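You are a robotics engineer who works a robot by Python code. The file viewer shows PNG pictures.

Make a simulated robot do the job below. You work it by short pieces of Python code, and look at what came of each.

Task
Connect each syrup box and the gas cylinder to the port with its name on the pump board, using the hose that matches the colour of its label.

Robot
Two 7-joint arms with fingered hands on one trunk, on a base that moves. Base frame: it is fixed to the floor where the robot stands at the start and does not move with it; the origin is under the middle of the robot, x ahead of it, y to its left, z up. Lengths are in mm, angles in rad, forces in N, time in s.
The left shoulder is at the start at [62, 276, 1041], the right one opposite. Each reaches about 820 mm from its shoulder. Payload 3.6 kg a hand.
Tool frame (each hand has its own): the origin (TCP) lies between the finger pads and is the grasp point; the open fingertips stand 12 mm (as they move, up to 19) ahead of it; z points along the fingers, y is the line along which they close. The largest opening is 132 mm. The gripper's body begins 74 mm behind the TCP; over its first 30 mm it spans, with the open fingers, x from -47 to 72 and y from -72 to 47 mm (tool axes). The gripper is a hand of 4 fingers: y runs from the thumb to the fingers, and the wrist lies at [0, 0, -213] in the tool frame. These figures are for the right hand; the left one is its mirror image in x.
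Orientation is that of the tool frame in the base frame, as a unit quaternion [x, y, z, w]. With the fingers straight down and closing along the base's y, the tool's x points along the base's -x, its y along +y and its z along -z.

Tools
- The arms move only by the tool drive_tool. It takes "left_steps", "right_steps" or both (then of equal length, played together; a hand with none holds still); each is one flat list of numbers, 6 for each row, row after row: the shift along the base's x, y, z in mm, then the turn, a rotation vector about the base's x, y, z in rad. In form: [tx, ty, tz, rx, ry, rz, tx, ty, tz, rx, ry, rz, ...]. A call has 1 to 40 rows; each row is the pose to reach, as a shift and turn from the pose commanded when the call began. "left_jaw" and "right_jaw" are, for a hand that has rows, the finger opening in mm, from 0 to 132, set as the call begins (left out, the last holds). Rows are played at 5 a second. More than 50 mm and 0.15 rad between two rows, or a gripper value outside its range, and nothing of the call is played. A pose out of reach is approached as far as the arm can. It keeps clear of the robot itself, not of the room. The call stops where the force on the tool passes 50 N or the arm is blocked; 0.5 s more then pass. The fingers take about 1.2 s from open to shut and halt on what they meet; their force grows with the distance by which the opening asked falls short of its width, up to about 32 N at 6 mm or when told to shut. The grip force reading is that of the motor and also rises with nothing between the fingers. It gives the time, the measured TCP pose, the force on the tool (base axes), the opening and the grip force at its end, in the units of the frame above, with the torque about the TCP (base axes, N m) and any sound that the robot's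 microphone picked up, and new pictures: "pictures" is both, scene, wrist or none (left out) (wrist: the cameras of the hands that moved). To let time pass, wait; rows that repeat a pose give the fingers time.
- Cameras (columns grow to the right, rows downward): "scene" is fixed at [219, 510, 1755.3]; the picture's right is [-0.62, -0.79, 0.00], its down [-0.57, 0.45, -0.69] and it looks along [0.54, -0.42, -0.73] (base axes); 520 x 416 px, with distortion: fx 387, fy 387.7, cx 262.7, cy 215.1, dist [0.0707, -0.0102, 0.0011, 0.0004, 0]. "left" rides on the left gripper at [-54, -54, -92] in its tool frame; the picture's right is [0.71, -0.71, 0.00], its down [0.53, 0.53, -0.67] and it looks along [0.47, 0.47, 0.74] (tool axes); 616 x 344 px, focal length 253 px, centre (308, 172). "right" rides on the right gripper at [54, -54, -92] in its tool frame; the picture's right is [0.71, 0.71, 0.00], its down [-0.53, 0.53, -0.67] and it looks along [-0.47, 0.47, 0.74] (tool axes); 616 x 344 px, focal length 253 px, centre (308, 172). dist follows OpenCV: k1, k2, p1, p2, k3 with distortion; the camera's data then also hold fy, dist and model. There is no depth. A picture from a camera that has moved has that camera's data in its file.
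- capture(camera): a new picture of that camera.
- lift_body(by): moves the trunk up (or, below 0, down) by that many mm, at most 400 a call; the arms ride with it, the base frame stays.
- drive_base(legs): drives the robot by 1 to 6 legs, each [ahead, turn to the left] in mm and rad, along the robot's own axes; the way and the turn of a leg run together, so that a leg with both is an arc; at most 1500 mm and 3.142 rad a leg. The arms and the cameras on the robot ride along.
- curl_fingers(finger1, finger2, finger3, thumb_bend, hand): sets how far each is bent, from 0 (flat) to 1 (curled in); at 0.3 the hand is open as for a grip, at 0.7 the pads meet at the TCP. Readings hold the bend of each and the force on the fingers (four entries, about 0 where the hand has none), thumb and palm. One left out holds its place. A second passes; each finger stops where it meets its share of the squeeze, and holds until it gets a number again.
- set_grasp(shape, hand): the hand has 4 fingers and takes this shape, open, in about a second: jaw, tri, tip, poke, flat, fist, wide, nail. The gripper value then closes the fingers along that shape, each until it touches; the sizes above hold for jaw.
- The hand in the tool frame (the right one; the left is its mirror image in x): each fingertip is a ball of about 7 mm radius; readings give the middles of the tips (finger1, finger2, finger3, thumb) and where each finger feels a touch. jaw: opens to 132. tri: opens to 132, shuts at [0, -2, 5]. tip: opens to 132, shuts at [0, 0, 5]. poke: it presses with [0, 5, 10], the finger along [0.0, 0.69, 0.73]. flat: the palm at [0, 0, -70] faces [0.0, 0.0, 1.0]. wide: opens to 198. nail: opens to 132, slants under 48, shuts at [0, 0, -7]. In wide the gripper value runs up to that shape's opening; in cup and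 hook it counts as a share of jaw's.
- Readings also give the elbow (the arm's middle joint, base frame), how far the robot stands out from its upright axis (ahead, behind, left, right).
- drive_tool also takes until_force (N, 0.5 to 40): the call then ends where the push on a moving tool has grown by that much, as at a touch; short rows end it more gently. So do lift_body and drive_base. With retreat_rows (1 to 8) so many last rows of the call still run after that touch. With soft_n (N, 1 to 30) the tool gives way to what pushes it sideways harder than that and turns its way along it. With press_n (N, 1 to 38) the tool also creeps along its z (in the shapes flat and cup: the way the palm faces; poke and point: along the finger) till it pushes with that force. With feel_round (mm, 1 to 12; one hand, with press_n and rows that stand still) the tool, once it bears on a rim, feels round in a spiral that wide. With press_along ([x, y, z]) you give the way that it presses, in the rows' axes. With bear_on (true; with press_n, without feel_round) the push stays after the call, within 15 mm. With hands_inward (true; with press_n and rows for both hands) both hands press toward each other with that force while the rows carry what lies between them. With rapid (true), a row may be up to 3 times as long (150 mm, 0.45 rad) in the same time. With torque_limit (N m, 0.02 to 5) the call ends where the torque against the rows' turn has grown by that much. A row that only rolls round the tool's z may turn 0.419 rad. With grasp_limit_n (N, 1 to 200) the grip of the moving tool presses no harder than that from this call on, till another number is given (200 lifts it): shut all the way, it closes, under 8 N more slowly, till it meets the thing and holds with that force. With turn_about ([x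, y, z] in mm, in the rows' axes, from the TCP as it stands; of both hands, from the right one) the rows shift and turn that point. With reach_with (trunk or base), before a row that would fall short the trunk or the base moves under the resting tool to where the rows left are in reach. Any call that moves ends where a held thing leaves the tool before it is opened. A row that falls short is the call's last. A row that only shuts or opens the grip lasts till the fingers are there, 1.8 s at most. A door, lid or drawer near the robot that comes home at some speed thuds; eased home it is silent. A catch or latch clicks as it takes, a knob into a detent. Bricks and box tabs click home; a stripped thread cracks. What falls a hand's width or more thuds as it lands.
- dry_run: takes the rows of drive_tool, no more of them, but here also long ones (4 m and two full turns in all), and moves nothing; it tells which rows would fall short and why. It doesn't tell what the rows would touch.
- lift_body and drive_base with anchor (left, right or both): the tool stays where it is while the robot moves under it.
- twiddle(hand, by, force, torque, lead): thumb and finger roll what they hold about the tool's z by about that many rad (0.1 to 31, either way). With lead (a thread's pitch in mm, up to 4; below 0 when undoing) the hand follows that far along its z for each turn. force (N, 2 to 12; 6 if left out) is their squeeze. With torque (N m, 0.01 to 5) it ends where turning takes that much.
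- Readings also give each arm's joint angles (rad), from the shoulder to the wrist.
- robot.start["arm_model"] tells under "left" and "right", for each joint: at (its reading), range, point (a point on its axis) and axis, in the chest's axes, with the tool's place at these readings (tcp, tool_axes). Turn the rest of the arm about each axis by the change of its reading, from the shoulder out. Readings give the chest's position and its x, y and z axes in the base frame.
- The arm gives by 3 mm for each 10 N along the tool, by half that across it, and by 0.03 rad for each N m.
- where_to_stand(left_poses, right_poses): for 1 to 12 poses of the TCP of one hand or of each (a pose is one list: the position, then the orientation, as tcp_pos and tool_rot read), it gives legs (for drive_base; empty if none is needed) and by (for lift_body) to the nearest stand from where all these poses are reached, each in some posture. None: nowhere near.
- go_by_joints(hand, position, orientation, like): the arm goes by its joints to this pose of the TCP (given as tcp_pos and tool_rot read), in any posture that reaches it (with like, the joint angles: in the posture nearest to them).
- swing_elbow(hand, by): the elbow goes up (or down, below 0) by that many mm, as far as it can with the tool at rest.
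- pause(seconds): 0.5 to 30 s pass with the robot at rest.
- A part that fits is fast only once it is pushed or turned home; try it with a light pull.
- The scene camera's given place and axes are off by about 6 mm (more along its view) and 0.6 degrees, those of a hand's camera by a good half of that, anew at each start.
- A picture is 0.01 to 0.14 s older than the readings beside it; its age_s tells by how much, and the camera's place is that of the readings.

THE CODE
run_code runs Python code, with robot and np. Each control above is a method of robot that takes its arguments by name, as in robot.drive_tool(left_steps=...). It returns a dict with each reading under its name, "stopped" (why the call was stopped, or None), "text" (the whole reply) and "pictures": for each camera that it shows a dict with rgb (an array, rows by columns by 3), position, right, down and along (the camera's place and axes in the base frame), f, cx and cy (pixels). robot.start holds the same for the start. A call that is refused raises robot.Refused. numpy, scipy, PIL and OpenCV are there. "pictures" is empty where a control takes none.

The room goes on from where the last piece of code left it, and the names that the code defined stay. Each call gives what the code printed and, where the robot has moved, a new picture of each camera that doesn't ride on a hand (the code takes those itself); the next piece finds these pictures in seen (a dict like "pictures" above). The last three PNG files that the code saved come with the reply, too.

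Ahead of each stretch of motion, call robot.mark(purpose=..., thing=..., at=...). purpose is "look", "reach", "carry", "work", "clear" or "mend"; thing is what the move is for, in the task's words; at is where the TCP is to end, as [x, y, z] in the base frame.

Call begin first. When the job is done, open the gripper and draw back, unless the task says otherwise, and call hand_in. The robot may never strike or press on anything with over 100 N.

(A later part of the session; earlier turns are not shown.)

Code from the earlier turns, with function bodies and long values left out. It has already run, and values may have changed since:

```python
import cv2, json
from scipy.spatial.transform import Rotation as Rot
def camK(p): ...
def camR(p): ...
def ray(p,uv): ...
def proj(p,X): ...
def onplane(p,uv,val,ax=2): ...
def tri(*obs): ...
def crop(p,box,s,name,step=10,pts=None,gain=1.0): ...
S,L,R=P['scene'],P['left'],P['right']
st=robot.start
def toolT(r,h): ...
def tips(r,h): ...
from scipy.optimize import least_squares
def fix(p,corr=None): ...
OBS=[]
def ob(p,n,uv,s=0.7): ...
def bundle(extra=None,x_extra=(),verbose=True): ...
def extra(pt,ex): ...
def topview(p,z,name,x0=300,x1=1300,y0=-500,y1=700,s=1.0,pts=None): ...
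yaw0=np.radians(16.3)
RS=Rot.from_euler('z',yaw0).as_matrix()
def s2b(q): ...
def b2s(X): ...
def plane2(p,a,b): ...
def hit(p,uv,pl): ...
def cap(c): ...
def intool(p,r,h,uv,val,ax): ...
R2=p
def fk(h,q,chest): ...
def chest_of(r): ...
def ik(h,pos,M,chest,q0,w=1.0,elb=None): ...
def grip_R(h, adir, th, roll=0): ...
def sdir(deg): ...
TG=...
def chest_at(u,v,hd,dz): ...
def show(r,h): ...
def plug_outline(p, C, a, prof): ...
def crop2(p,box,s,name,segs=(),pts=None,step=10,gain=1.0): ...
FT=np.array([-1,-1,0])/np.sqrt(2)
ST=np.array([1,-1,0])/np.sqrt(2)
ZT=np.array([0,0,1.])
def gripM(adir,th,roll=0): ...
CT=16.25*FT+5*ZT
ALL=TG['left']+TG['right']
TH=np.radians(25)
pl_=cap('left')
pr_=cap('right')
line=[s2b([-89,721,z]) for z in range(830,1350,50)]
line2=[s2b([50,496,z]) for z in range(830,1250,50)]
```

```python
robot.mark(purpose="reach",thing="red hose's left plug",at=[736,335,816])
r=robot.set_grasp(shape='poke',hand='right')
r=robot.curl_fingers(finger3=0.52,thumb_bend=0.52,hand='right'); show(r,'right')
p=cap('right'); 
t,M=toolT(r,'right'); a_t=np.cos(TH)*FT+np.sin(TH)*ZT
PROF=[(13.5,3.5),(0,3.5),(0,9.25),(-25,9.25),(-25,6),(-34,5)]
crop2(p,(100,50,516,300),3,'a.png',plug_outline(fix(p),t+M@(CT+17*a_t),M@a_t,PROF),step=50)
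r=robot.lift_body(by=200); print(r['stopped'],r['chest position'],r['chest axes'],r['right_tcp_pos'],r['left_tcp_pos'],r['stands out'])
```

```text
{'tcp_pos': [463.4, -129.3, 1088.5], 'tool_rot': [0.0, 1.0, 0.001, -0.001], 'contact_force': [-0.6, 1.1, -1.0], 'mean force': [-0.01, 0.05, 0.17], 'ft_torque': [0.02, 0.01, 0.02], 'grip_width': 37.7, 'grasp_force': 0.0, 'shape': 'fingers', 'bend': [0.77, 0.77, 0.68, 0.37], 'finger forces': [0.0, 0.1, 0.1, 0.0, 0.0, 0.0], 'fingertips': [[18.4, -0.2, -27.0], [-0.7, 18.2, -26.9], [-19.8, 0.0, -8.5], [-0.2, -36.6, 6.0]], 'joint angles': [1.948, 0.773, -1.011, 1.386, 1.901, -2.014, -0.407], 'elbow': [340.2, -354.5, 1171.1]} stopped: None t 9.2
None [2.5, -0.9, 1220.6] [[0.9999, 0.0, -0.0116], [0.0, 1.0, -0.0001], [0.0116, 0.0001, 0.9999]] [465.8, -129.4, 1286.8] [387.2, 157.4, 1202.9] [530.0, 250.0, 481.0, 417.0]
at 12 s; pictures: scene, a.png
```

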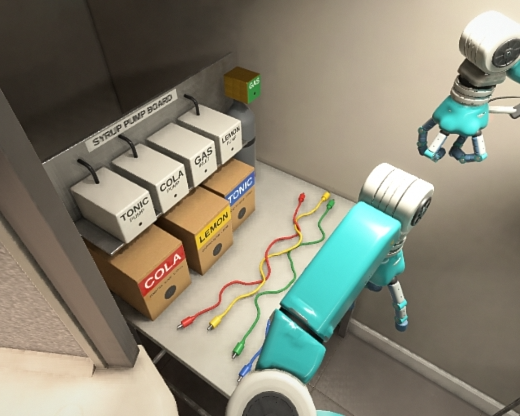

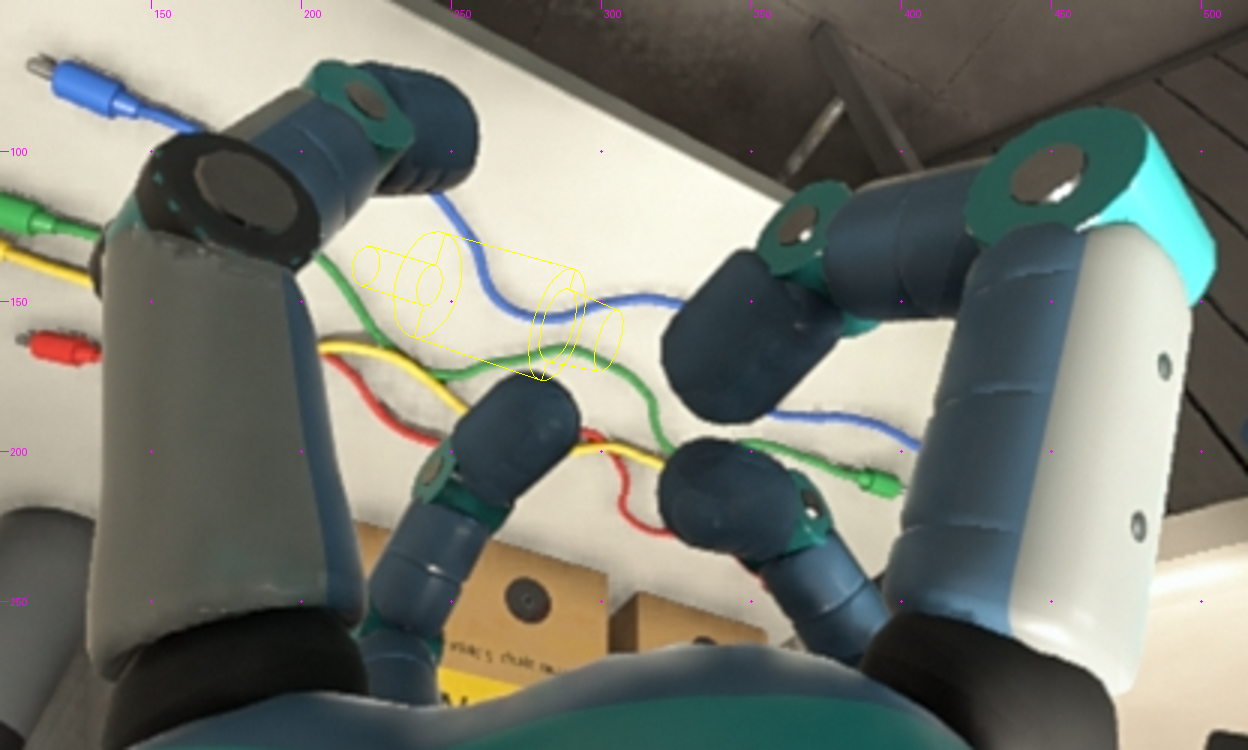

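```python
show(r,'right'); show(r,'left')
pA=cap('right'); crop(pA,(0,0,616,344),2,'a.png',step=50)
r=robot.drive_base(legs=[[60,0.42],[178,0.213]])
print(r['stopped'],r['robot x, y, heading'],b2s([*r['robot x, y, heading'][:2],0]),np.degrees(r['robot x, y, heading'][2]-yaw0))
show(r,'right'); print(b2s(r['right_tcp_pos']),b2s(r['right_elbow']),b2s(r['left_tcp_pos']),b2s(r['left_elbow']))
pB=cap('right'); crop(pB,(0,0,616,344),2,'b.png',step=50)
pC=cap('left'); crop(pC,(0,0,616,344),2,'c.png',step=50)
```

```text
{'tcp_pos': [465.8, -129.4, 1286.8], 'tool_rot': [0.0, 1.0, 0.001, -0.002], 'contact_force': [-0.1, 0.8, 0.1], 'ft_torque': [-0.04, 0.06, 0.02], 'grip_width': 37.7, 'grasp_force': 0.0, 'shape': 'fingers', 'bend': [0.77, 0.77, 0.52, 0.53], 'finger forces': [0.0, 0.1, 0.0, 0.0, 0.1, 0.1], 'fingertips': [[18.4, -0.2, -27.0], [-0.7, 18.2, -26.9], [-37.3, -0.1, 5.2], [0.6, -36.8, 5.7]], 'joint angles': [1.873, 0.719, -1.025, 1.292, 1.866, -2.014, -0.478], 'elbow': [318.8, -344.1, 1371.2]} stopped: None t 12.2
{'tcp_pos': [387.2, 157.4, 1202.9], 'tool_rot': [0.0, 1.0, -0.001, -0.002], 'contact_force': [0.1, -0.5, 0.4], 'ft_torque': [-0.01, 0.01, 0.01], 'grip_width': 41.8, 'grasp_force': 0.0, 'shape': 'fingers', 'bend': [1.0, 0.55, 0.3, 0.55], 'finger forces': [0.0, 0.0, 0.0, 0.0, 0.0, 0.1], 'fingertips': [[17.2, 0.0, -39.0], [0.2, 32.3, 4.7], [73.3, 0.1, 4.7], [-0.2, -30.9, 4.5]], 'joint angles': [1.566, 0.86, -0.836, 1.862, -1.276, 1.97, -0.154], 'elbow': [318.9, 410.7, 1298.3]} stopped: None t 12.2
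None [215.7, 82.8, 0.63] [-264.529  193.836    0.   ] 19.796341093241864
{'tcp_pos': [667.2, 255.0, 1289.0], 'tool_rot': [-0.311, 0.95, 0.0, -0.001], 'contact_force': [-1.2, 0.2, -0.8], 'ft_torque': [0.03, -0.04, 0.01], 'grip_width': 37.7, 'grasp_force': 0.0, 'shape': 'fingers', 'bend': [0.77, 0.77, 0.52, 0.53], 'finger forces': [0.0, 0.0, 0.1, 0.1, 0.0, 0.0], 'fingertips': [[18.4, -0.2, -27.0], [-0.7, 18.2, -26.9], [-37.3, -0.1, 5.2], [0.6, -36.8, 5.7]], 'joint angles': [1.874, 0.716, -1.025, 1.285, 1.866, -2.016, -0.482], 'elbow': [682.7, -1.5, 1371.3]} stopped: None t 15.6
[ 217.153  232.393 1289.   ] [ 160.039  -18.147 1371.3  ] [  47.233  473.995 1204.   ] [-101.535  686.387 1296.5  ]
at 16 s; pictures: scene, a.png, b.png, c.png
```

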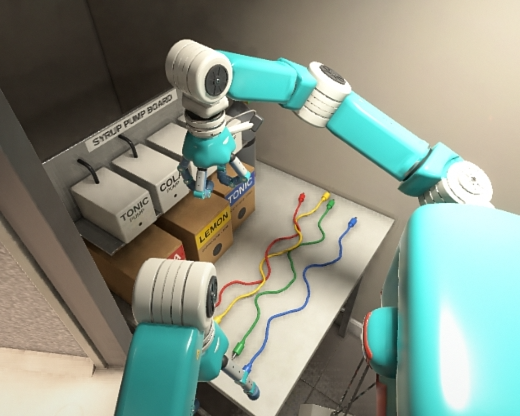

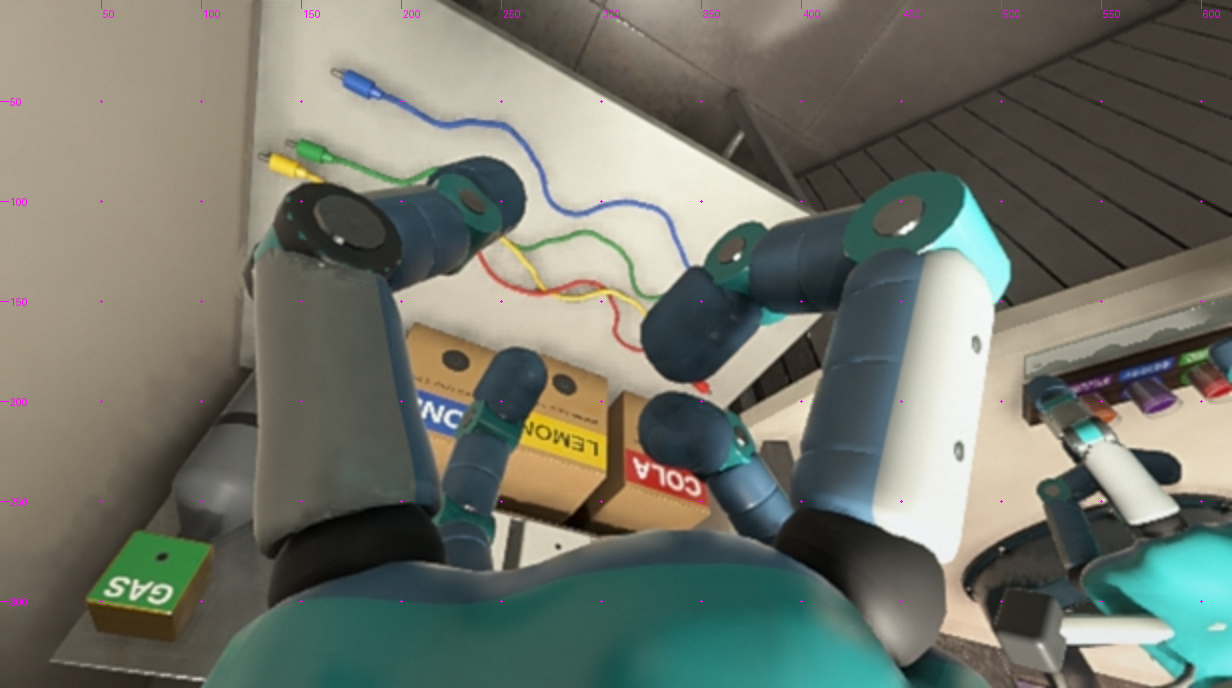

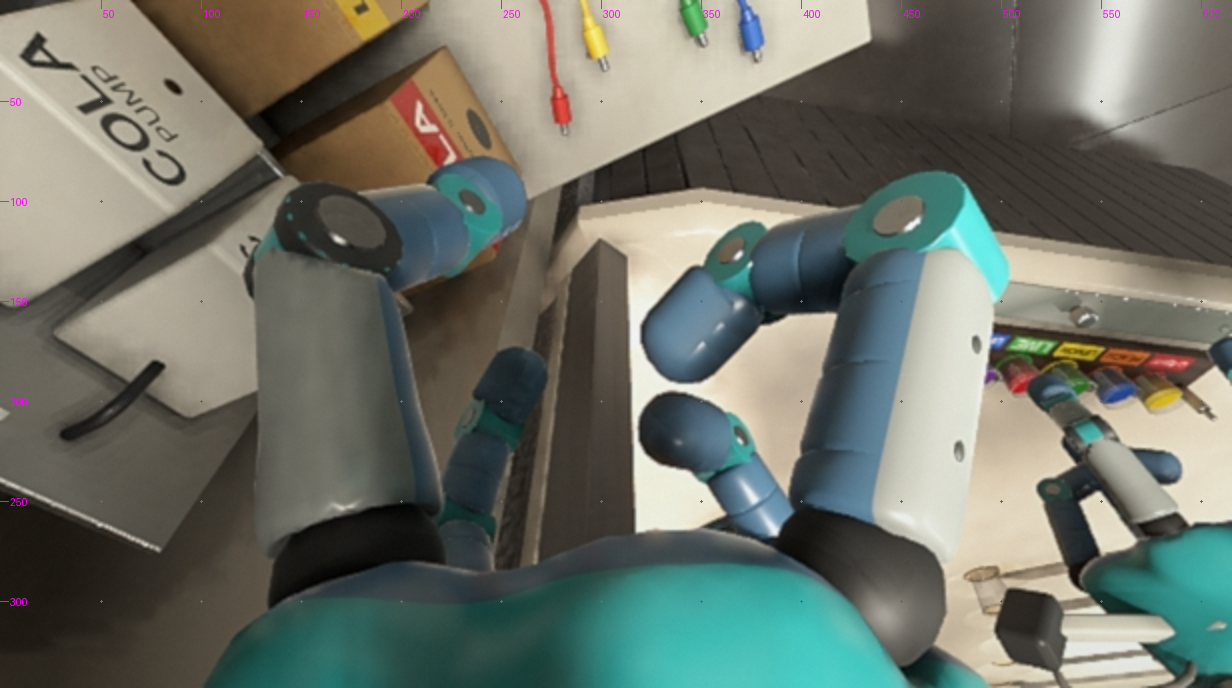

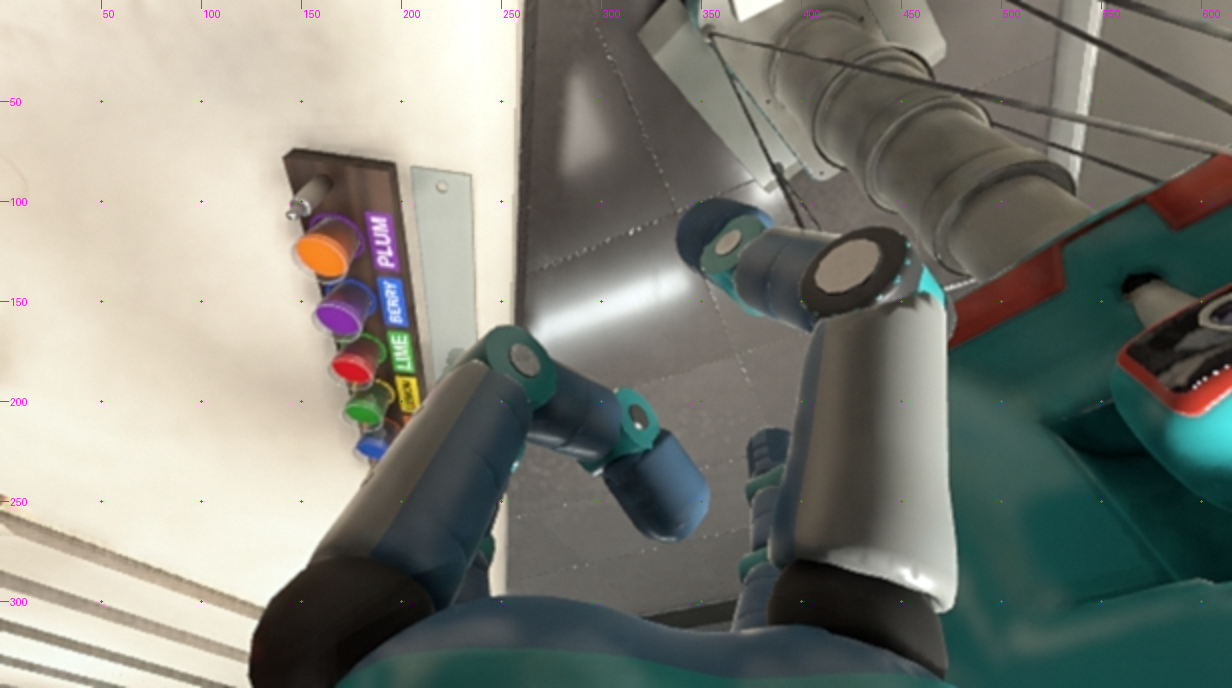

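```python
def blob(p,uv,rad=5,dark=True):
    g=p['rgb'].astype(float).mean(2); u,v=uv
    for _ in range(4):
        x0,y0=int(round(u)),int(round(v)); Y,X=np.mgrid[y0-rad:y0+rad+1,x0-rad:x0+rad+1]
        Y=np.clip(Y,0,g.shape[0]-1);X=np.clip(X,0,g.shape[1]-1)
        w=g[Y,X]; m=(X-u)**2+(Y-v)**2<=rad**2; ring=m&((X-u)**2+(Y-v)**2>(rad-1.5)**2)
        bg=np.median(w[ring]); d=np.clip((bg-w)/(bg-w[m].min()),0,1); d=np.clip((d-0.2)/0.6,0,1)*m
        u,v=(d*X).sum()/d.sum(),(d*Y).sum()/d.sum()
    return np.array([u,v])
for n,uv,rd in [('TONICpump',(140,223.5),4),('COLApump',(175,195),4),('GASinlet',(205.4,170.4),4),('LEMONpump',(232,148.6),4),('GASreg',(254.3,93),3),('COLAbox',(170,291.5),10),('TONICbox',(241.5,212.5),8)]:
    b=blob(S,uv,rd); print(n,b); ob(S,n,b,0.4)
for p_,n,uv,rd in [(pA,'GASreg',(81,278),5),(pA,'TONICbox',(227,180),9),(pA,'LEMONbox',(282,191),8),(pA,'COLApump',(279,273),4),(pB,'COLApump',(86.5,43),8),(pB,'COLAbox',(239,63.5),13)]:
    b=blob(p_,uv,rd); print(n,b); ob(p_,n,b,0.6)
ob(pB,'p_redL',(280,54.3));ob(pB,'p_yellowL',(297.5,21.5));ob(pB,'p_blueL',(375.5,18));ob(pB,'s_colaR',(221,23))
ob(pA,'p_blueR',(178.5,41.5));ob(pA,'p_greenR',(155.5,75.5));ob(pA,'p_yellowR',(141.5,83))
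ob(pB,'s_cornerFL',(435,20));ob(L,'s_cornerFL',(197,126));ob(R2,'s_cornerFL',(476,179))
def extra(pt,ex):
    r=[]
    for n,X in pt.items():
        if n.startswith('s_'): r.append((X[2]-ex[0])/0.5)
        if n.startswith('p_'): r.append((X[2]-ex[0]-9.25)/1.0)
    nrm=np.array([np.cos(ex[1]),np.sin(ex[1]),0])
    for n in ('TONICpump','GASinlet','LEMONpump'):
        r.append((pt[n]-pt['COLApump'])@nrm/0.5); r.append((pt[n][2]-pt['COLApump'][2])/0.5)
    r.append((pt['COLAbox'][2]-pt['LEMONbox'][2])/1); r.append((pt['TONICbox'][2]-pt['LEMONbox'][2])/1)
    r.append((ex[1]-yaw0)/0.01)
    return r
PT,EX=bundle(extra,[803,yaw0])
for n in PT: print(n,PT[n],b2s(PT[n]))
```

```text
TONICpump [140.001 223.535]
COLApump [175.031 195.071]
GASinlet [205.423 170.332]
LEMONpump [231.934 148.641]
GASreg [254.25   92.927]
COLAbox [170.238 292.15 ]
TONICbox [241.803 213.211]
GASreg [ 80.578 277.96 ]
TONICbox [227.553 179.601]
LEMONbox [281.767 191.672]
COLApump [278.695 273.204]
COLApump [86.159 42.989]
COLAbox [239.319  64.296]
scene [ 0.229 -1.973  5.332] [-0.179  0.714  0.505]
left [ 3.461 -4.965  3.323] [0.11  0.343 0.188]
right [2.445 0.257 0.205] [-0.121  0.052 -0.03 ]
  big scene [ 535.99  -128.99  1082.656] [1.337 0.557]
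  big right [ 464.29  -201.89  1082.754] [ 6.011 -2.18 ]
  big right s_cornerFL [1.03  1.354]
ex [798.38    0.286] cost 31.31065540338499
COLAbox [820.804 340.55  844.021] [388.595 271.393 844.021]
COLApump [ 925.999  225.87  1057.533] [ 457.374  131.798 1057.533]
GASinlet [ 959.921  110.69  1057.564] [ 457.606   11.727 1057.564]
GASreg [1075.647 -152.546 1146.251] [ 494.799 -273.409 1146.251]
LEMONbox [863.266 160.207 844.131] [378.733  86.381 844.131]
LEMONpump [ 993.532   -3.599 1057.554] [ 457.788 -107.402 1057.554]
TONICbox [934.938  14.243 844.069] [406.557 -73.832 844.069]
TONICpump [ 892.306  340.581 1057.577] [ 457.231  251.354 1057.577]
p_blueL [538.089 305.195 807.594] [107.32  316.807 807.594]
p_blueLtip [530.56  329.335 808.013] [106.869 342.09  808.013]
p_blueR [ 704.394 -265.609  807.649] [ 106.735 -277.729  807.649]
p_greenLtip [583.126 307.089 807.808] [151.078 305.985 807.808]
p_greenR [ 808.757 -271.804  807.593] [ 205.164 -312.966  807.593]
p_redL [738.62  345.156 807.872] [311.007 298.88  807.872]
p_redR [ 895.08  -215.044  807.605] [ 303.948 -282.716  807.605]
p_yellowL [690.694 289.19  808.108] [249.299 258.615 808.108]
p_yellowR [ 847.102 -285.354  807.593] [ 238.165 -336.734  807.593]
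s_colaL [803.679 411.925 798.325] [392.19  344.706 798.325]
s_colaR [843.785 269.941 798.334] [390.834 197.172 798.334]
s_cornerFL [418.157 329.732 798.293] [ -0.905 374.02  798.293]
s_lemL [842.368 230.825 798.322] [378.495 160.026 798.322]
s_lemR [884.452  90.043 798.338] [379.375  13.091 798.338]
at 16 s; pictures: none, as the robot has not moved
```

```python
from scipy.ndimage import map_coordinates
from scipy.spatial import ConvexHull
from scipy.spatial.transform import Slerp
ZS=798.5; RP=9.25; LB=25.0; LN=13.5
def chroma(p,col):
    im=p['rgb'].astype(float); Rr,G,B=im[...,0],im[...,1],im[...,2]
    return {'red':Rr-1.05*G,'yellow':0.9*G-B*1.03,'green':G-(Rr*0.75+B*0.3),'blue':B-0.92*Rr}[col]
def adir(yaw,pit=0): return np.array([np.cos(yaw)*np.cos(pit),np.sin(yaw)*np.cos(pit),np.sin(pit)])
def hull_of(p,C,a,s0,r0,s1,r1,n=48):
    n1=np.cross(a,[0,0,1.]);n1/=np.linalg.norm(n1);n2=np.cross(a,n1);ph=np.linspace(0,2*np.pi,n,endpoint=False)
    ring=np.outer(np.cos(ph),n1)+np.outer(np.sin(ph),n2)
    uv=proj(p,np.r_[C+a*s0+r0*ring,C+a*s1+r1*ring]); return uv[ConvexHull(uv).vertices]
def sdist(poly,pts):
    poly=poly.astype(np.float32).reshape(-1,1,2)
    return np.array([-cv2.pointPolygonTest(poly,(float(u),float(v)),True) for u,v in pts])
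def edges(p,col,C,a,rng=4,excl=None):
    H=hull_of(p,C,a,0,RP,-LB,RP); ch=chroma(p,col)
    Hc=np.r_[H,H[:1]]; d=np.r_[0,np.cumsum(np.linalg.norm(np.diff(Hc,axis=0),axis=1))]
    ss=np.linspace(0,d[-1],80,endpoint=False); f=lambda s:np.c_[np.interp(s%d[-1],d,Hc[:,0]),np.interp(s%d[-1],d,Hc[:,1])]
    Q=f(ss); T=f(ss+.5)-f(ss-.5); N=np.c_[T[:,1],-T[:,0]]; N/=np.linalg.norm(N,axis=1)[:,None]
    N*=np.sign(((Q-H.mean(0))*N).sum(1))[:,None]
    keep=sdist(hull_of(p,C,a,-LB,7,-LB-14,6),Q+N*1.5)>1.0
    if (p['position']-C)@a>0: keep&=sdist(hull_of(p,C,a,0,4,LN,4),Q)>1.5
    if excl is not None: keep&=~excl(Q)
    out=[]; t=np.arange(-rng,rng+.01,.25)
    inside=np.median(map_coordinates(ch,(H.mean(0)+(Q-H.mean(0))*0.5)[:,::-1].T,order=1))
    for q,n in zip(Q[keep],N[keep]):
        pr=map_coordinates(ch,(q+np.outer(t,n))[:,::-1].T,order=1,mode='nearest')
        g=pr[:-4]-pr[4:]; i=int(np.argmax(g))
        if g[i]<0.12*abs(inside) or i in(0,len(g)-1): continue
        lo,hi=max(0,i-5),min(len(g),i+6); w=np.clip(g[lo:hi]-g[i]*.4,0,None)
        out.append(q+n*((w*(t[lo:hi]+.5)).sum()/w.sum()))
    return np.array(out)
def fit_plug(ps,col,C,yaw,pit=0,free=(0,1,3),rngs=(6,4,3),excl=None,prior=None):
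    x=np.r_[C,yaw,pit,0.]; idx=list(free)+[5]; sc=np.array([1,1,1,.02,.02,.3]); x00=x.copy()
    for rng in rngs:
        E=[edges(p,col,x[:3],adir(x[3],x[4]),rng,excl) for p in ps]
        def res(y):
            z=x.copy(); z[idx]+=y*sc[idx]
            r=[sdist(hull_of(p,z[:3],adir(z[3],z[4]),0,RP,-LB,RP),e)-z[5] for p,e in zip(ps,E) if len(e)]+[[z[5]*1.0]]
            if prior is not None: r.append(prior(z))
            return np.concatenate(r)
        def jac(y):
            return np.array([(res(y+.05*e)-res(y-.05*e))/.1 for e in np.eye(len(y))]).T
        s=least_squares(res,np.zeros(len(idx)),jac=jac,loss='soft_l1',f_scale=.5); x[idx]+=s.x*sc[idx]
    print('fit',col,x[:3],'yaw %.1f pit %.1f bias %.2f'%(np.degrees(x[3]),np.degrees(x[4]),x[5]),'n',[len(e) for e in E],'rms %.2f'%np.sqrt(np.mean(s.fun**2)))
    return x[:3],x[3],x[4],E
def view_plug(p,C,a,name,pts=None,half=None,gain=1.0):
    uv=proj(p,C-8*a); sz=np.linalg.norm(proj(p,C+14*a)-proj(p,C-34*a)); half=half or int(max(25,sz*0.9))
    crop2(p,(uv[0]-half*1.3,uv[1]-half,uv[0]+half*1.3,uv[1]+half),max(2,int(400/half)),name,plug_outline(p,C,a,PROF),pts=pts,step=10 if half<70 else 20,gain=gain)
# clearance model
def finger_pts(d,kind,rad=37):
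    d=np.array(d,float)
    pr={'hook':[(36,-72,12),(47,-54,9),(58,-36,9),(47,-27,8),(37,-19,8),(19,-27,7.5)],'pinch':[(36,-72,12),(45,-53,9),(min(57,rad+27),-33,9),(rad+11,-9,8),(rad,5,7.5)]}[kind]
    return [np.r_[d*r+[0,0,z],q] for r,z,q in pr]
def hand_spheres(rad=37):
    return np.array([[58,-58,-98,19],[40,-40,-105,10],[0,0,-95,46],[0,0,-130,42],[0,0,-170,45],[0,0,-213,62]]+finger_pts([1,0,0],'hook')+finger_pts([0,1,0],'hook')+finger_pts([-1,0,0],'pinch',rad)+finger_pts([0,-1,0],'pinch',rad))
OBST={'shelf':((0,-375,770),(700,375,ZS)),'cola':((390,196,ZS),(620,346,976)),'lemon':((378,12,ZS),(620,161,976)),'tonic':((406,-149,ZS),(640,1,976)),
'pumps':((457,-200,1025),(640,345,1135)),'reg':((494,-315,1118),(590,-232,1205)),'cyl':((495,-330,ZS),(610,-215,1120)),'wall':((-900,-600,0),(900,-380,2500)),'post':((262,425,850),(360,520,2500)),'board':((625,-380,ZS),(700,380,2500))}
def clear(pos,M,rad=37,skip=()):
    sp=hand_spheres(rad); X=b2s(pos+sp[:,:3]@M.T); out={}
    for n,(lo,hi) in OBST.items():
        if n in skip: continue
        d=np.linalg.norm(np.maximum(np.maximum(np.array(lo)-X,X-np.array(hi)),0),axis=1)-sp[:,3]; i=d.argmin(); out[n]=(round(d[i],1),int(i))
    return out
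def path(poses,vmax=45,wmax=0.13,blend=True):
    # poses: [(pos,M)], first = start; smooth rows through them
    Pp=np.array([q[0] for q in poses],float); Rs=Rot.from_matrix([q[1] for q in poses])
    seg=np.array([max(np.linalg.norm(Pp[i+1]-Pp[i])/vmax,(Rs[i+1]*Rs[i].inv()).magnitude()/wmax,1e-3) for i in range(len(Pp)-1)])
    T=np.r_[0,np.cumsum(seg)]; sl=Slerp(T,Rs); n=int(np.ceil(T[-1]))+(2 if T[-1]>1.5 else 1)
    k=np.arange(1,n+1); w=np.minimum(1,np.minimum(k,n+1-k)/2.0)  if n>2 else np.ones(n)
    while w.sum()<T[-1]:
        n+=1;k=np.arange(1,n+1); w=np.minimum(1,np.minimum(k,n+1-k)/2.0)
    ts=np.minimum(np.cumsum(w)/w.sum()*T[-1],T[-1])
    pos=np.array([[np.interp(t,T,Pp[:,j]) for j in range(3)] for t in ts])
    if blend and len(Pp)>2 and n>3:
        e=np.r_[Pp[:1],pos]; pos[:-1]=0.25*e[:-2]+0.5*e[1:-1]+0.25*e[2:]
    return [(q,m) for q,m in zip(pos,sl(ts).as_matrix())]
def rows_of(pp,start):
    return [float(v) for q,m in pp for v in np.r_[q-start[0],Rot.from_matrix(m@start[1].T).as_rotvec()]]
def check(pp,rad=37,skip=()):
    best={}
    for k,(q,m) in enumerate(pp):
        for n,(d,i) in clear(q,m,rad,skip).items():
            if n not in best or d<best[n][0]: best[n]=(float(d),'sph',i,'row',k)
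    print('rows',len(pp),{n:b for n,b in best.items() if b[0]<60})
def plug_pose(C,a,th=TH,back=17,roll=0,CTv=None):
    M=gripM(a,th,roll); return C-back*np.array(a)-M@(CT if CTv is None else CTv),M
pBf=fix(pB); Sf=fix(S)
y0=np.radians(85.6); C,yw,_,E=fit_plug([pBf],'red',PT['p_redL']+12.5*adir(y0),y0,rngs=(3,2,2))
view_plug(pBf,C,adir(yw),'a.png',pts=E[0])
C2,yw2,_,E=fit_plug([Sf],'red',PT['p_redL']+12.5*adir(y0),y0,rngs=(2,2,2))
view_plug(Sf,C2,adir(yw2),'b.png',pts=E[0])
a=adir(np.radians(86)); G=plug_pose(C,a); print(clear(*G))
cur=toolT(r,'right'); pre=(G[0]+[0,0,55]-RS[:,0]*10-a*10,G[1])
mid=(s2b([250,250,1050]),Slerp([0,1],Rot.from_matrix([cur[1],G[1]]))(0.75).as_matrix())
pp=path([cur,mid,pre]); check(pp)
print(robot.dry_run(right_steps=rows_of(pp,cur))['text'])
```

```text
fit red [738.989 357.102 807.872] yaw 87.7 pit 0.0 bias -0.29 n [67] rms 0.13
fit red [739.532 358.236 807.872] yaw 87.2 pit 0.0 bias 0.00 n [52] rms 0.13
{'shelf': (np.float64(5.2), 10), 'cola': (np.float64(5.5), 0), 'lemon': (np.float64(32.7), 0), 'tonic': (np.float64(174.2), 5), 'pumps': (np.float64(125.1), 5), 'reg': (np.float64(433.2), 5), 'cyl': (np.float64(404.0), 5), 'wall': (np.float64(512.1), 5), 'post': (np.float64(102.3), 20), 'board': (np.float64(240.5), 0)}
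rows 17 {'cola': (18.9, 'sph', 0, 'row', 16), 'lemon': (29.4, 'sph', 0, 'row', 16)}
every row is in reach
right fingertips at the last pose, as now bent (base frame): [[739.0, 286.0, 880.0], [712.0, 288.0, 879.0], [703.0, 338.0, 867.0], [755.0, 334.0, 866.0]]
at 16 s; pictures: scene, a.png, b.png
```

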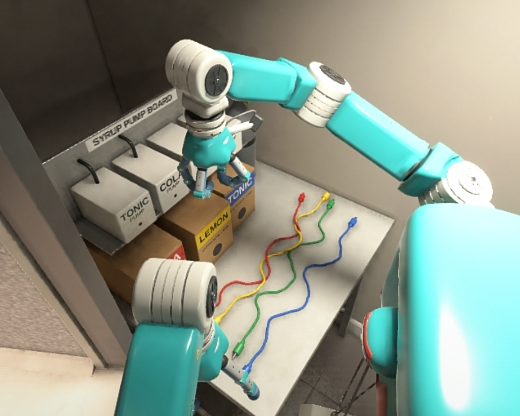

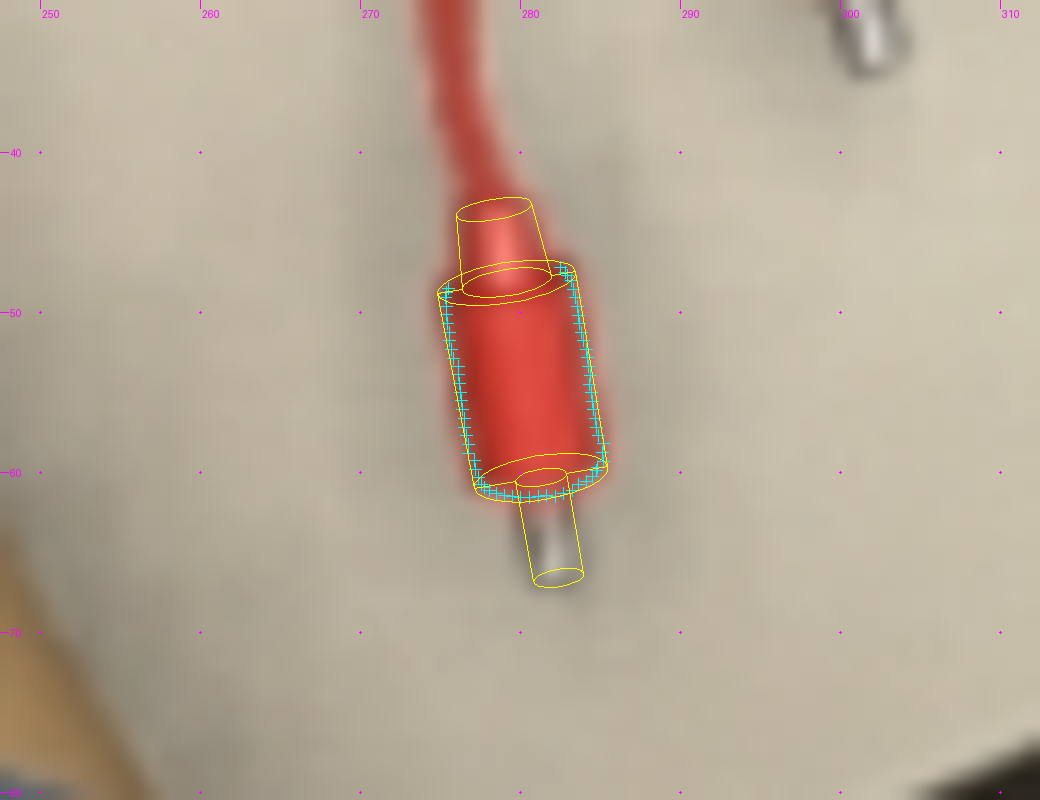

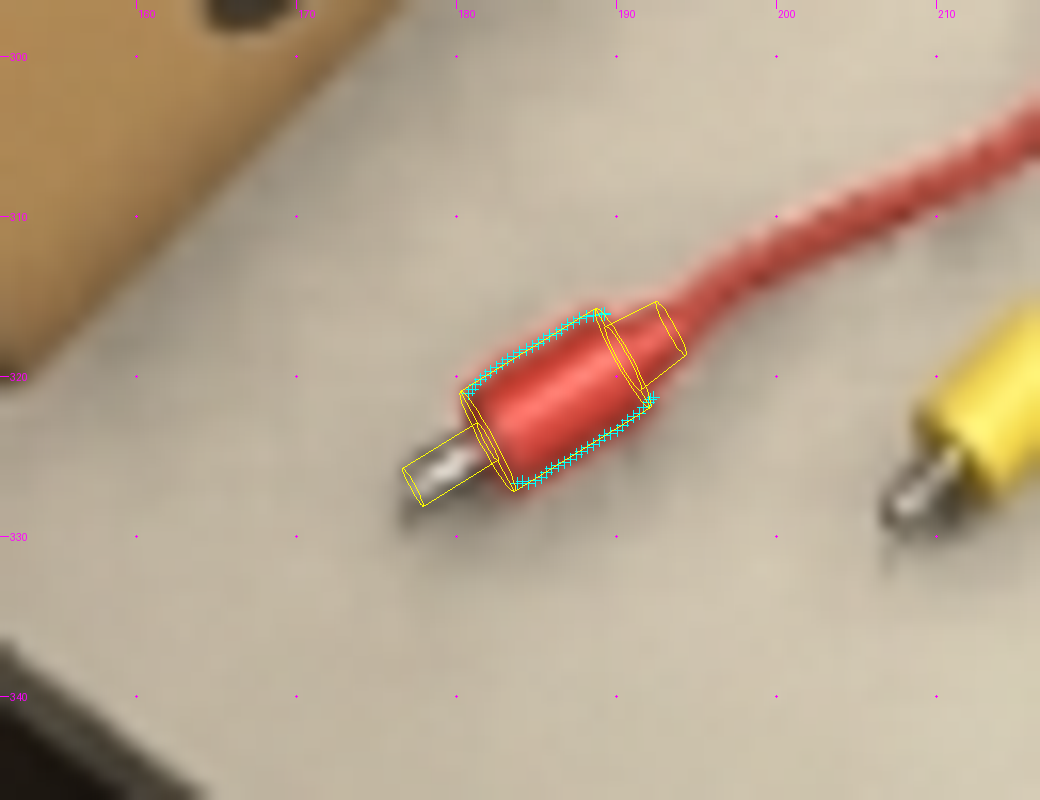

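```python
C=np.array([739.2,357.5,807.9]); a=adir(np.radians(87.4)); ROLL=np.radians(-4)
G=plug_pose(C,a,roll=ROLL); print(clear(*G))
cur=toolT(r,'right'); pre=(G[0]+[0,0,50]-RS[:,0]*6-a*6,G[1])
mid=(s2b([255,255,1050]),Slerp([0,1],Rot.from_matrix([cur[1],G[1]]))(0.7).as_matrix())
pp=path([cur,mid,pre]); check(pp)
n=len(pp); sm=lambda x:x*x*(3-2*x)
lrows=[float(v) for k in range(1,n+1) for v in np.r_[np.array([-125,130,0])*sm(min(1,k/(n-3))),0,0,0]]
robot.mark(purpose="reach",thing="red hose's left plug",at=[float(v) for v in G[0]])
r=robot.drive_tool(right_steps=rows_of(pp,cur),left_steps=lrows)
CMD=pp[-1]
def rep(r):
    t,M=toolT(r,'right')
    print('t',r['time_s'],'stop',r['stopped'],'tcp',t,'err',t-CMD[0],np.degrees(Rot.from_matrix(M@CMD[1].T).as_rotvec()),'F',r['right_contact_force'],'elbow',b2s(r['right_elbow']).round(),'q',r['right_joint angles'])
    print('  tips',r['right_fingertips'],'ff',r['right_finger forces'],'bend',r['right_bend'])
    for k in r:
        if 'sound' in k or 'heard' in k: print('  ',k,r[k])
rep(r); print(r['left_tcp_pos'],b2s(r['left_elbow']),r['chest position'])
p1=cap('right'); p1f=fix(p1); crop2(p1f,(0,0,616,344),2,'a.png',plug_outline(p1f,C,a,PROF),step=50)
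```

```text
{'shelf': (np.float64(3.4), 16), 'cola': (np.float64(8.6), 0), 'lemon': (np.float64(37.0), 0), 'tonic': (np.float64(182.6), 5), 'pumps': (np.float64(134.5), 5), 'reg': (np.float64(440.7), 5), 'cyl': (np.float64(411.8), 5), 'wall': (np.float64(515.7), 5), 'post': (np.float64(102.1), 20), 'board': (np.float64(243.6), 0)}
rows 16 {'shelf': (53.4, 'sph', 16, 'row', 15), 'cola': (16.6, 'sph', 0, 'row', 15), 'lemon': (34.1, 'sph', 0, 'row', 14)}
t 19.9 stop None tcp [732.6 315.3 856.2] err [ 0.803 -0.709  0.63 ] [0.171 0.092 0.127] F [0.0, 0.1, 0.1] elbow [ 173.  -66. 1151.] q [1.175, 0.679, -1.438, 1.442, 1.197, -0.817, -2.161]
  tips [[18.4, -0.2, -27.0], [-0.7, 18.2, -26.9], [-37.3, -0.1, 5.2], [0.6, -36.8, 5.7]] ff [0.0, 0.0, 0.0, 0.0, 0.0, 0.0] bend [0.77, 0.77, 0.52, 0.53]
[310.3, 570.6, 1203.4] [-279.558  768.45  1330.2  ] [221.2, 86.5, 1220.9]
at 20 s; pictures: scene, a.png
```

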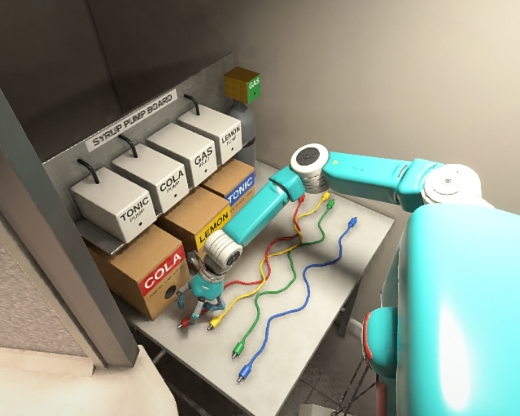

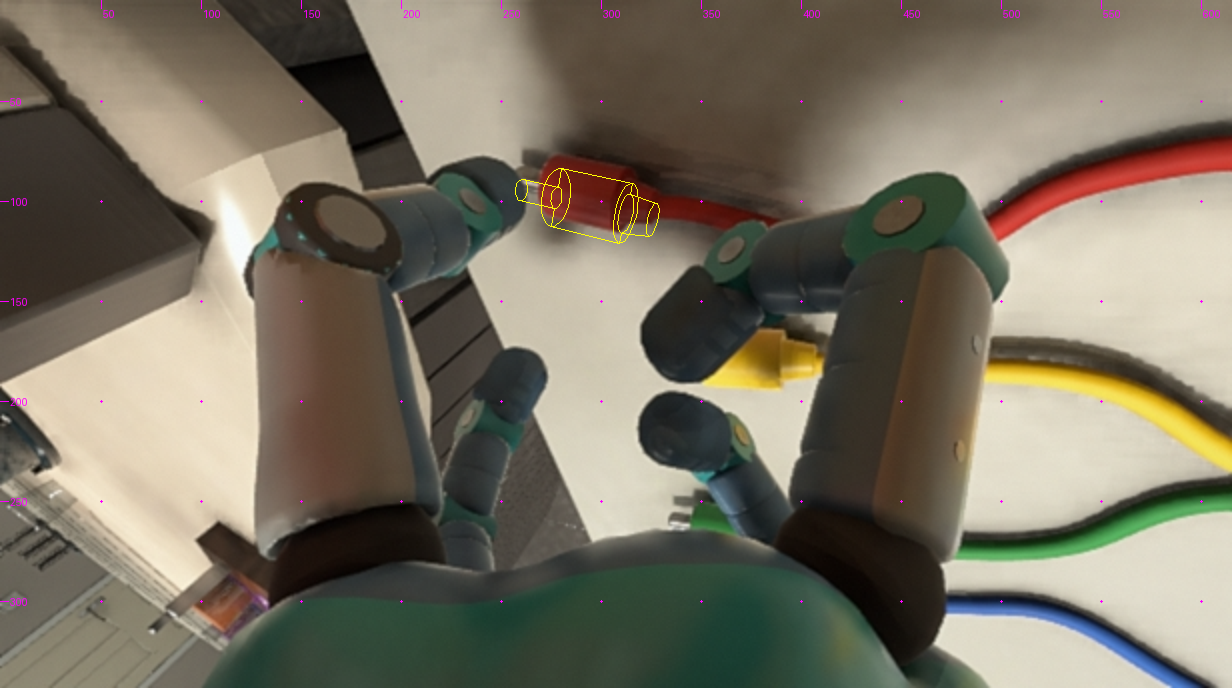

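```python
def circ(p,X,rad):
    v=X-p['position'];d=np.linalg.norm(v);v/=d;n1=np.cross(v,[0.3,0.2,1]);n1/=np.linalg.norm(n1);n2=np.cross(v,n1);ph=np.linspace(0,2*np.pi,40)
    return proj(p,X+rad*d/np.sqrt(d*d-rad*rad)*(np.outer(np.cos(ph),n1)+np.outer(np.sin(ph),n2)))
r1=r
crop2(p1f,(200,60,400,250),6,'a.png',[circ(p1f,X,7) for X in tips(r,'right')],gain=1.7,pts=proj(p1f,tips(r,'right')))
Rf=fix(R)
crop2(Rf,(110,0,500,250),3,'b.png',[circ(Rf,X,7) for X in tips(st,'right')],gain=1.5,pts=proj(Rf,tips(st,'right')),step=20)
t,M=toolT(r,'right'); print((p1['position']-t)@M,(p1f['position']-t)@M, M.T@camR(p1f))
```

```text
[ 54.168 -54.715 -93.135] [ 55.666 -52.755 -93.151] [[ 0.708 -0.524 -0.473]
 [ 0.706  0.527  0.474]
 [ 0.001 -0.67   0.743]]
at 20 s; pictures: a.png, b.png
```

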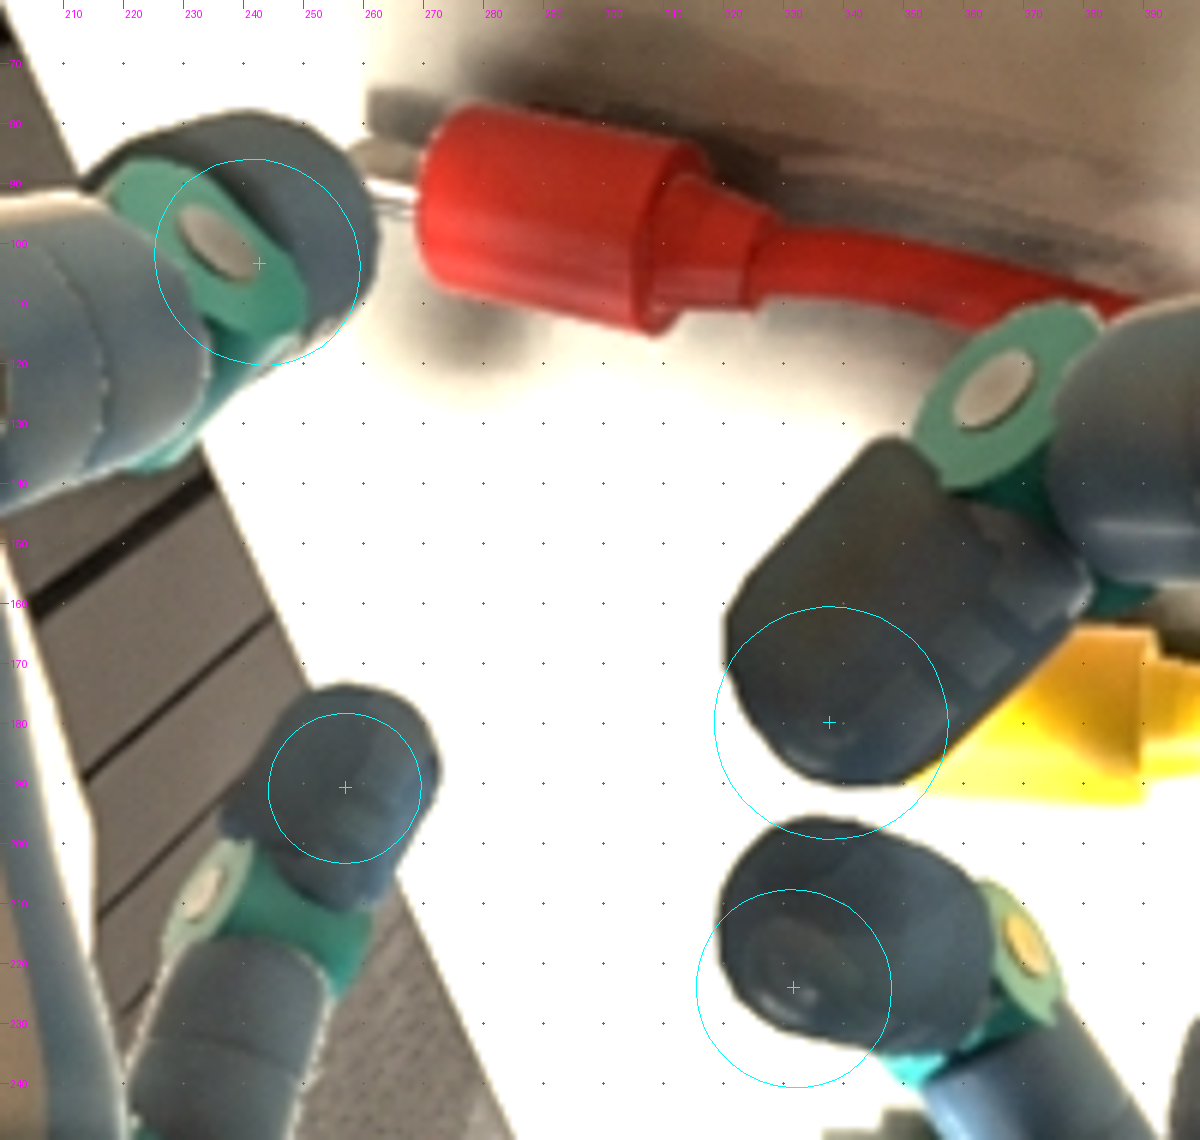

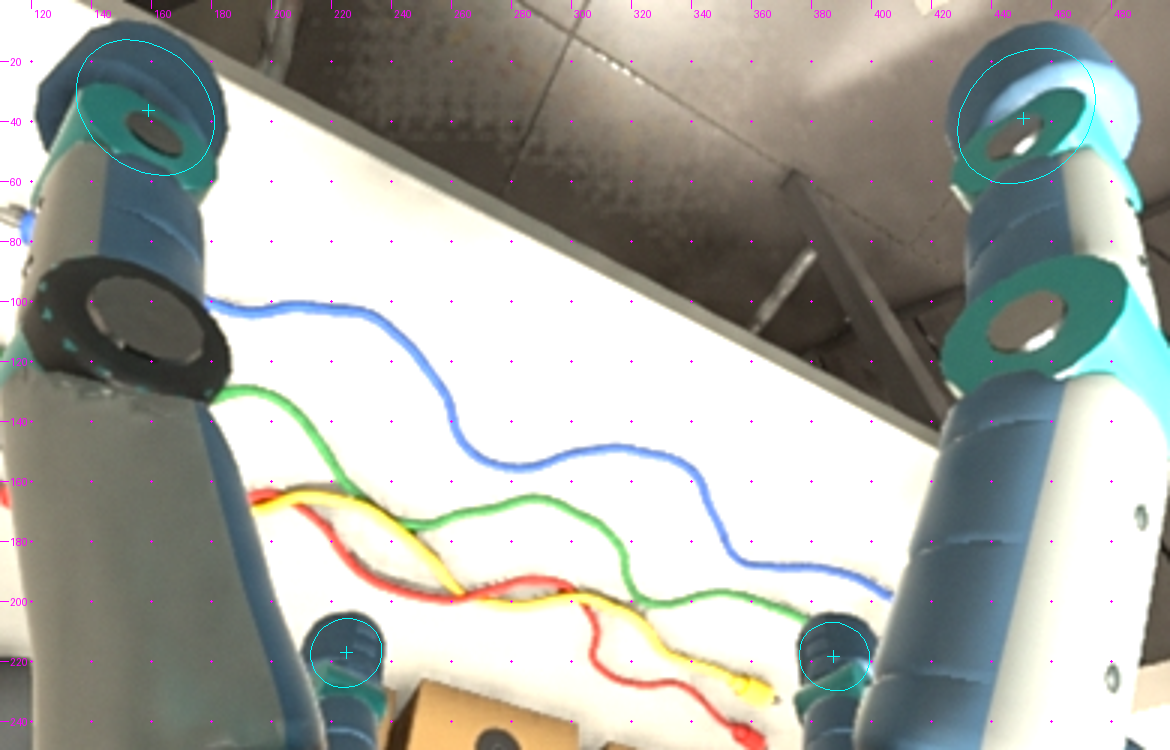

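```python
# drop the old fingertip points of the right camera, add better ones
OBS[:]=[o for o in OBS if not(o[0]['cam']=='right' and not isinstance(o[1],str))]
def tipobs(p,r,items,off=3.0):
    t,M=toolT(r,'right')
    for i,dv,uv,s in items:
        X=np.array(r['right_fingertips'][i])-off*np.array(dv)/np.linalg.norm(dv); ob(p,t+M@X,uv,s)
tipobs(p1,r1,[(2,(.4,0,.9),(257.3,188.7),1.5),(3,(0,.4,.9),(241.5,98.5),2),(0,(-.9,0,-.44),(343,167.5),2),(1,(0,-.9,-.44),(337,214),2)])
tipobs(R,st,[(1,(0,.33,.94),(388.5,216.7),1.5),(2,(-.33,0,.94),(223.7,216.5),1.5)])
OBS[:]=[o for o in OBS if not(isinstance(o[1],str) and o[1]=='p_redL')]
for p_ in (S,pB,p1):
    pf=fix(p_); C0=C.copy()
    if p_ is p1: C0=onplane(pf,proj(pf,C)+[-.5,-5.5],C[2])
    Cq,yq,_,E=fit_plug([pf],'red',C0,np.radians(87.4),rngs=(3,2,2)); ob(p_,'p_redL',proj(pf,Cq-12.5*adir(yq)),0.4 if p_ is not p1 else 1.2)
view_plug(pf,Cq,adir(yq),'a.png',pts=E[0])
PT,EX=bundle(extra,EX)
for n in ['p_redL','COLAbox','LEMONbox','TONICbox','COLApump','GASreg']: print(n,PT[n],b2s(PT[n]))
p1f=fix(p1); ZS=EX[0]
Cq[2]=ZS+RP
Cq,yq,_,E=fit_plug([p1f],'red',C*[1,1,0]+[0,0,ZS+RP],np.radians(87.4),rngs=(6,3,2))
```

```text
fit red [739.45  356.971 807.9  ] yaw 87.1 pit 0.0 bias 0.02 n [52] rms 0.13
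fit red [738.991 357.091 807.9  ] yaw 87.7 pit 0.0 bias -0.29 n [67] rms 0.13
fit red [743.037 357.749 807.9  ] yaw 87.9 pit 0.0 bias 0.39 n [67] rms 0.24
scene [ 1.538 -0.595  2.355] [-0.028  0.574  0.535]
left [ 3.746 -4.865  3.087] [0.07  0.186 0.055]
right [ 1.942  3.348 -1.267] [-0.034  0.041 -0.081]
  big scene [ 535.99  -128.99  1082.656] [1.426 0.952]
  big right [ 535.002 -128.995 1085.489] [ 2.789 -1.545]
ex [799.443   0.287] cost 28.740255774896077
p_redL [740.088 345.68  808.604] [312.563 298.971 808.604]
COLAbox [822.297 341.699 845.176] [390.35  272.077 845.176]
LEMONbox [865.229 161.141 845.338] [380.879  86.727 845.338]
TONICbox [937.305  14.753 845.273] [408.973 -74.006 845.273]
COLApump [ 927.798  226.822 1059.202] [ 459.368  132.207 1059.202]
GASreg [1077.213 -151.983 1148.922] [ 496.46  -273.308 1148.922]
fit red [740.8   358.261 808.693] yaw 87.9 pit 0.0 bias 0.57 n [67] rms 0.18
at 20 s; pictures: a.png
```

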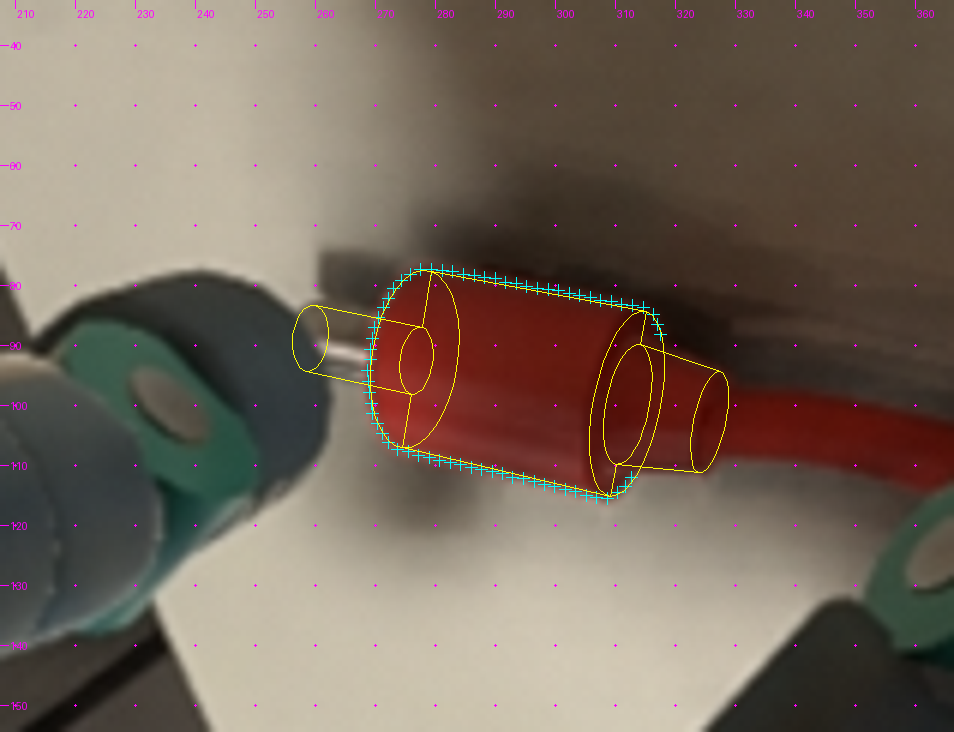

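```python
RP=9.5; LB=25.5; ZS=799.5; CT=16.5*FT+5*ZT
PROF=[(LN,3.5),(0,3.5),(0,RP),(-LB,RP),(-LB,6.2),(-LB-9.5,4.8)]
OBST.update({'shelf':((0,-375,770),(700,375,ZS)),'cola':((391,196,ZS),(620,346,976)),'lemon':((380,12,ZS),(620,161,976)),'tonic':((408,-149,ZS),(640,1,976))})
C,yw,_,E=fit_plug([p1f],'red',np.r_[Cq[:2],ZS+RP],yq,rngs=(3,2)); a=adir(yw)
G=plug_pose(C+[0,0,0.5],a,roll=np.radians(-3)); print(clear(*G),clear(*G,rad=23)['shelf'])
def go(poses,vmax=45,wmax=0.13,chk=True,skip=(),rad=37,hold=0,**kw):
    global r,CMD
    cur=toolT(r,'right'); pp=path([cur]+poses,vmax,wmax); pp=pp+[pp[-1]]*hold
    if chk: check(pp,rad,skip)
    r=robot.drive_tool(right_steps=rows_of(pp,cur),**kw); CMD=pp[-1]; rep(r); return r
go([G],vmax=14,until_force=6)
p2=cap('right'); p2f=fix(p2); r2=r
crop2(p2f,(150,60,400,250),5,'a.png',plug_outline(p2f,C,a,PROF),gain=1.6)
```

```text
fit red [740.924 358.23  809.   ] yaw 87.9 pit 0.0 bias 0.23 n [67] rms 0.26
{'shelf': (np.float64(4.3), 16), 'cola': (np.float64(5.5), 0), 'lemon': (np.float64(36.4), 0), 'tonic': (np.float64(179.2), 5), 'pumps': (np.float64(128.4), 5), 'reg': (np.float64(436.3), 5), 'cyl': (np.float64(407.6), 5), 'wall': (np.float64(514.2), 5), 'post': (np.float64(102.7), 20), 'board': (np.float64(239.5), 0)} (np.float64(1.5), 22)
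rows 6 {'shelf': (4.3, 'sph', 16, 'row', 5), 'cola': (5.5, 'sph', 0, 'row', 5), 'lemon': (34.3, 'sph', 0, 'row', 0)}
t 22.6 stop stopped in row 6 (right hand): the force on the tool changed by as much as was asked; the commanded pose now lies on the row's line, as far along as the tool got tcp [739.2 323.7 813.4] err [-0.602 -0.482  6.338] [-0.275 -0.384 -0.224] F [0.1, -0.3, 1.5] elbow [ 168.  -46. 1122.] q [1.122, 0.581, -1.447, 1.258, 1.23, -0.754, -2.271]
  tips [[18.4, -0.2, -27.0], [-0.7, 18.2, -26.9], [-37.3, -0.1, 5.2], [0.6, -36.8, 5.7]] ff [0.0, 1.6, 0.0, 0.0, 0.1, 0.1] bend [0.77, 0.77, 0.52, 0.53]
at 23 s; pictures: scene, a.png
```

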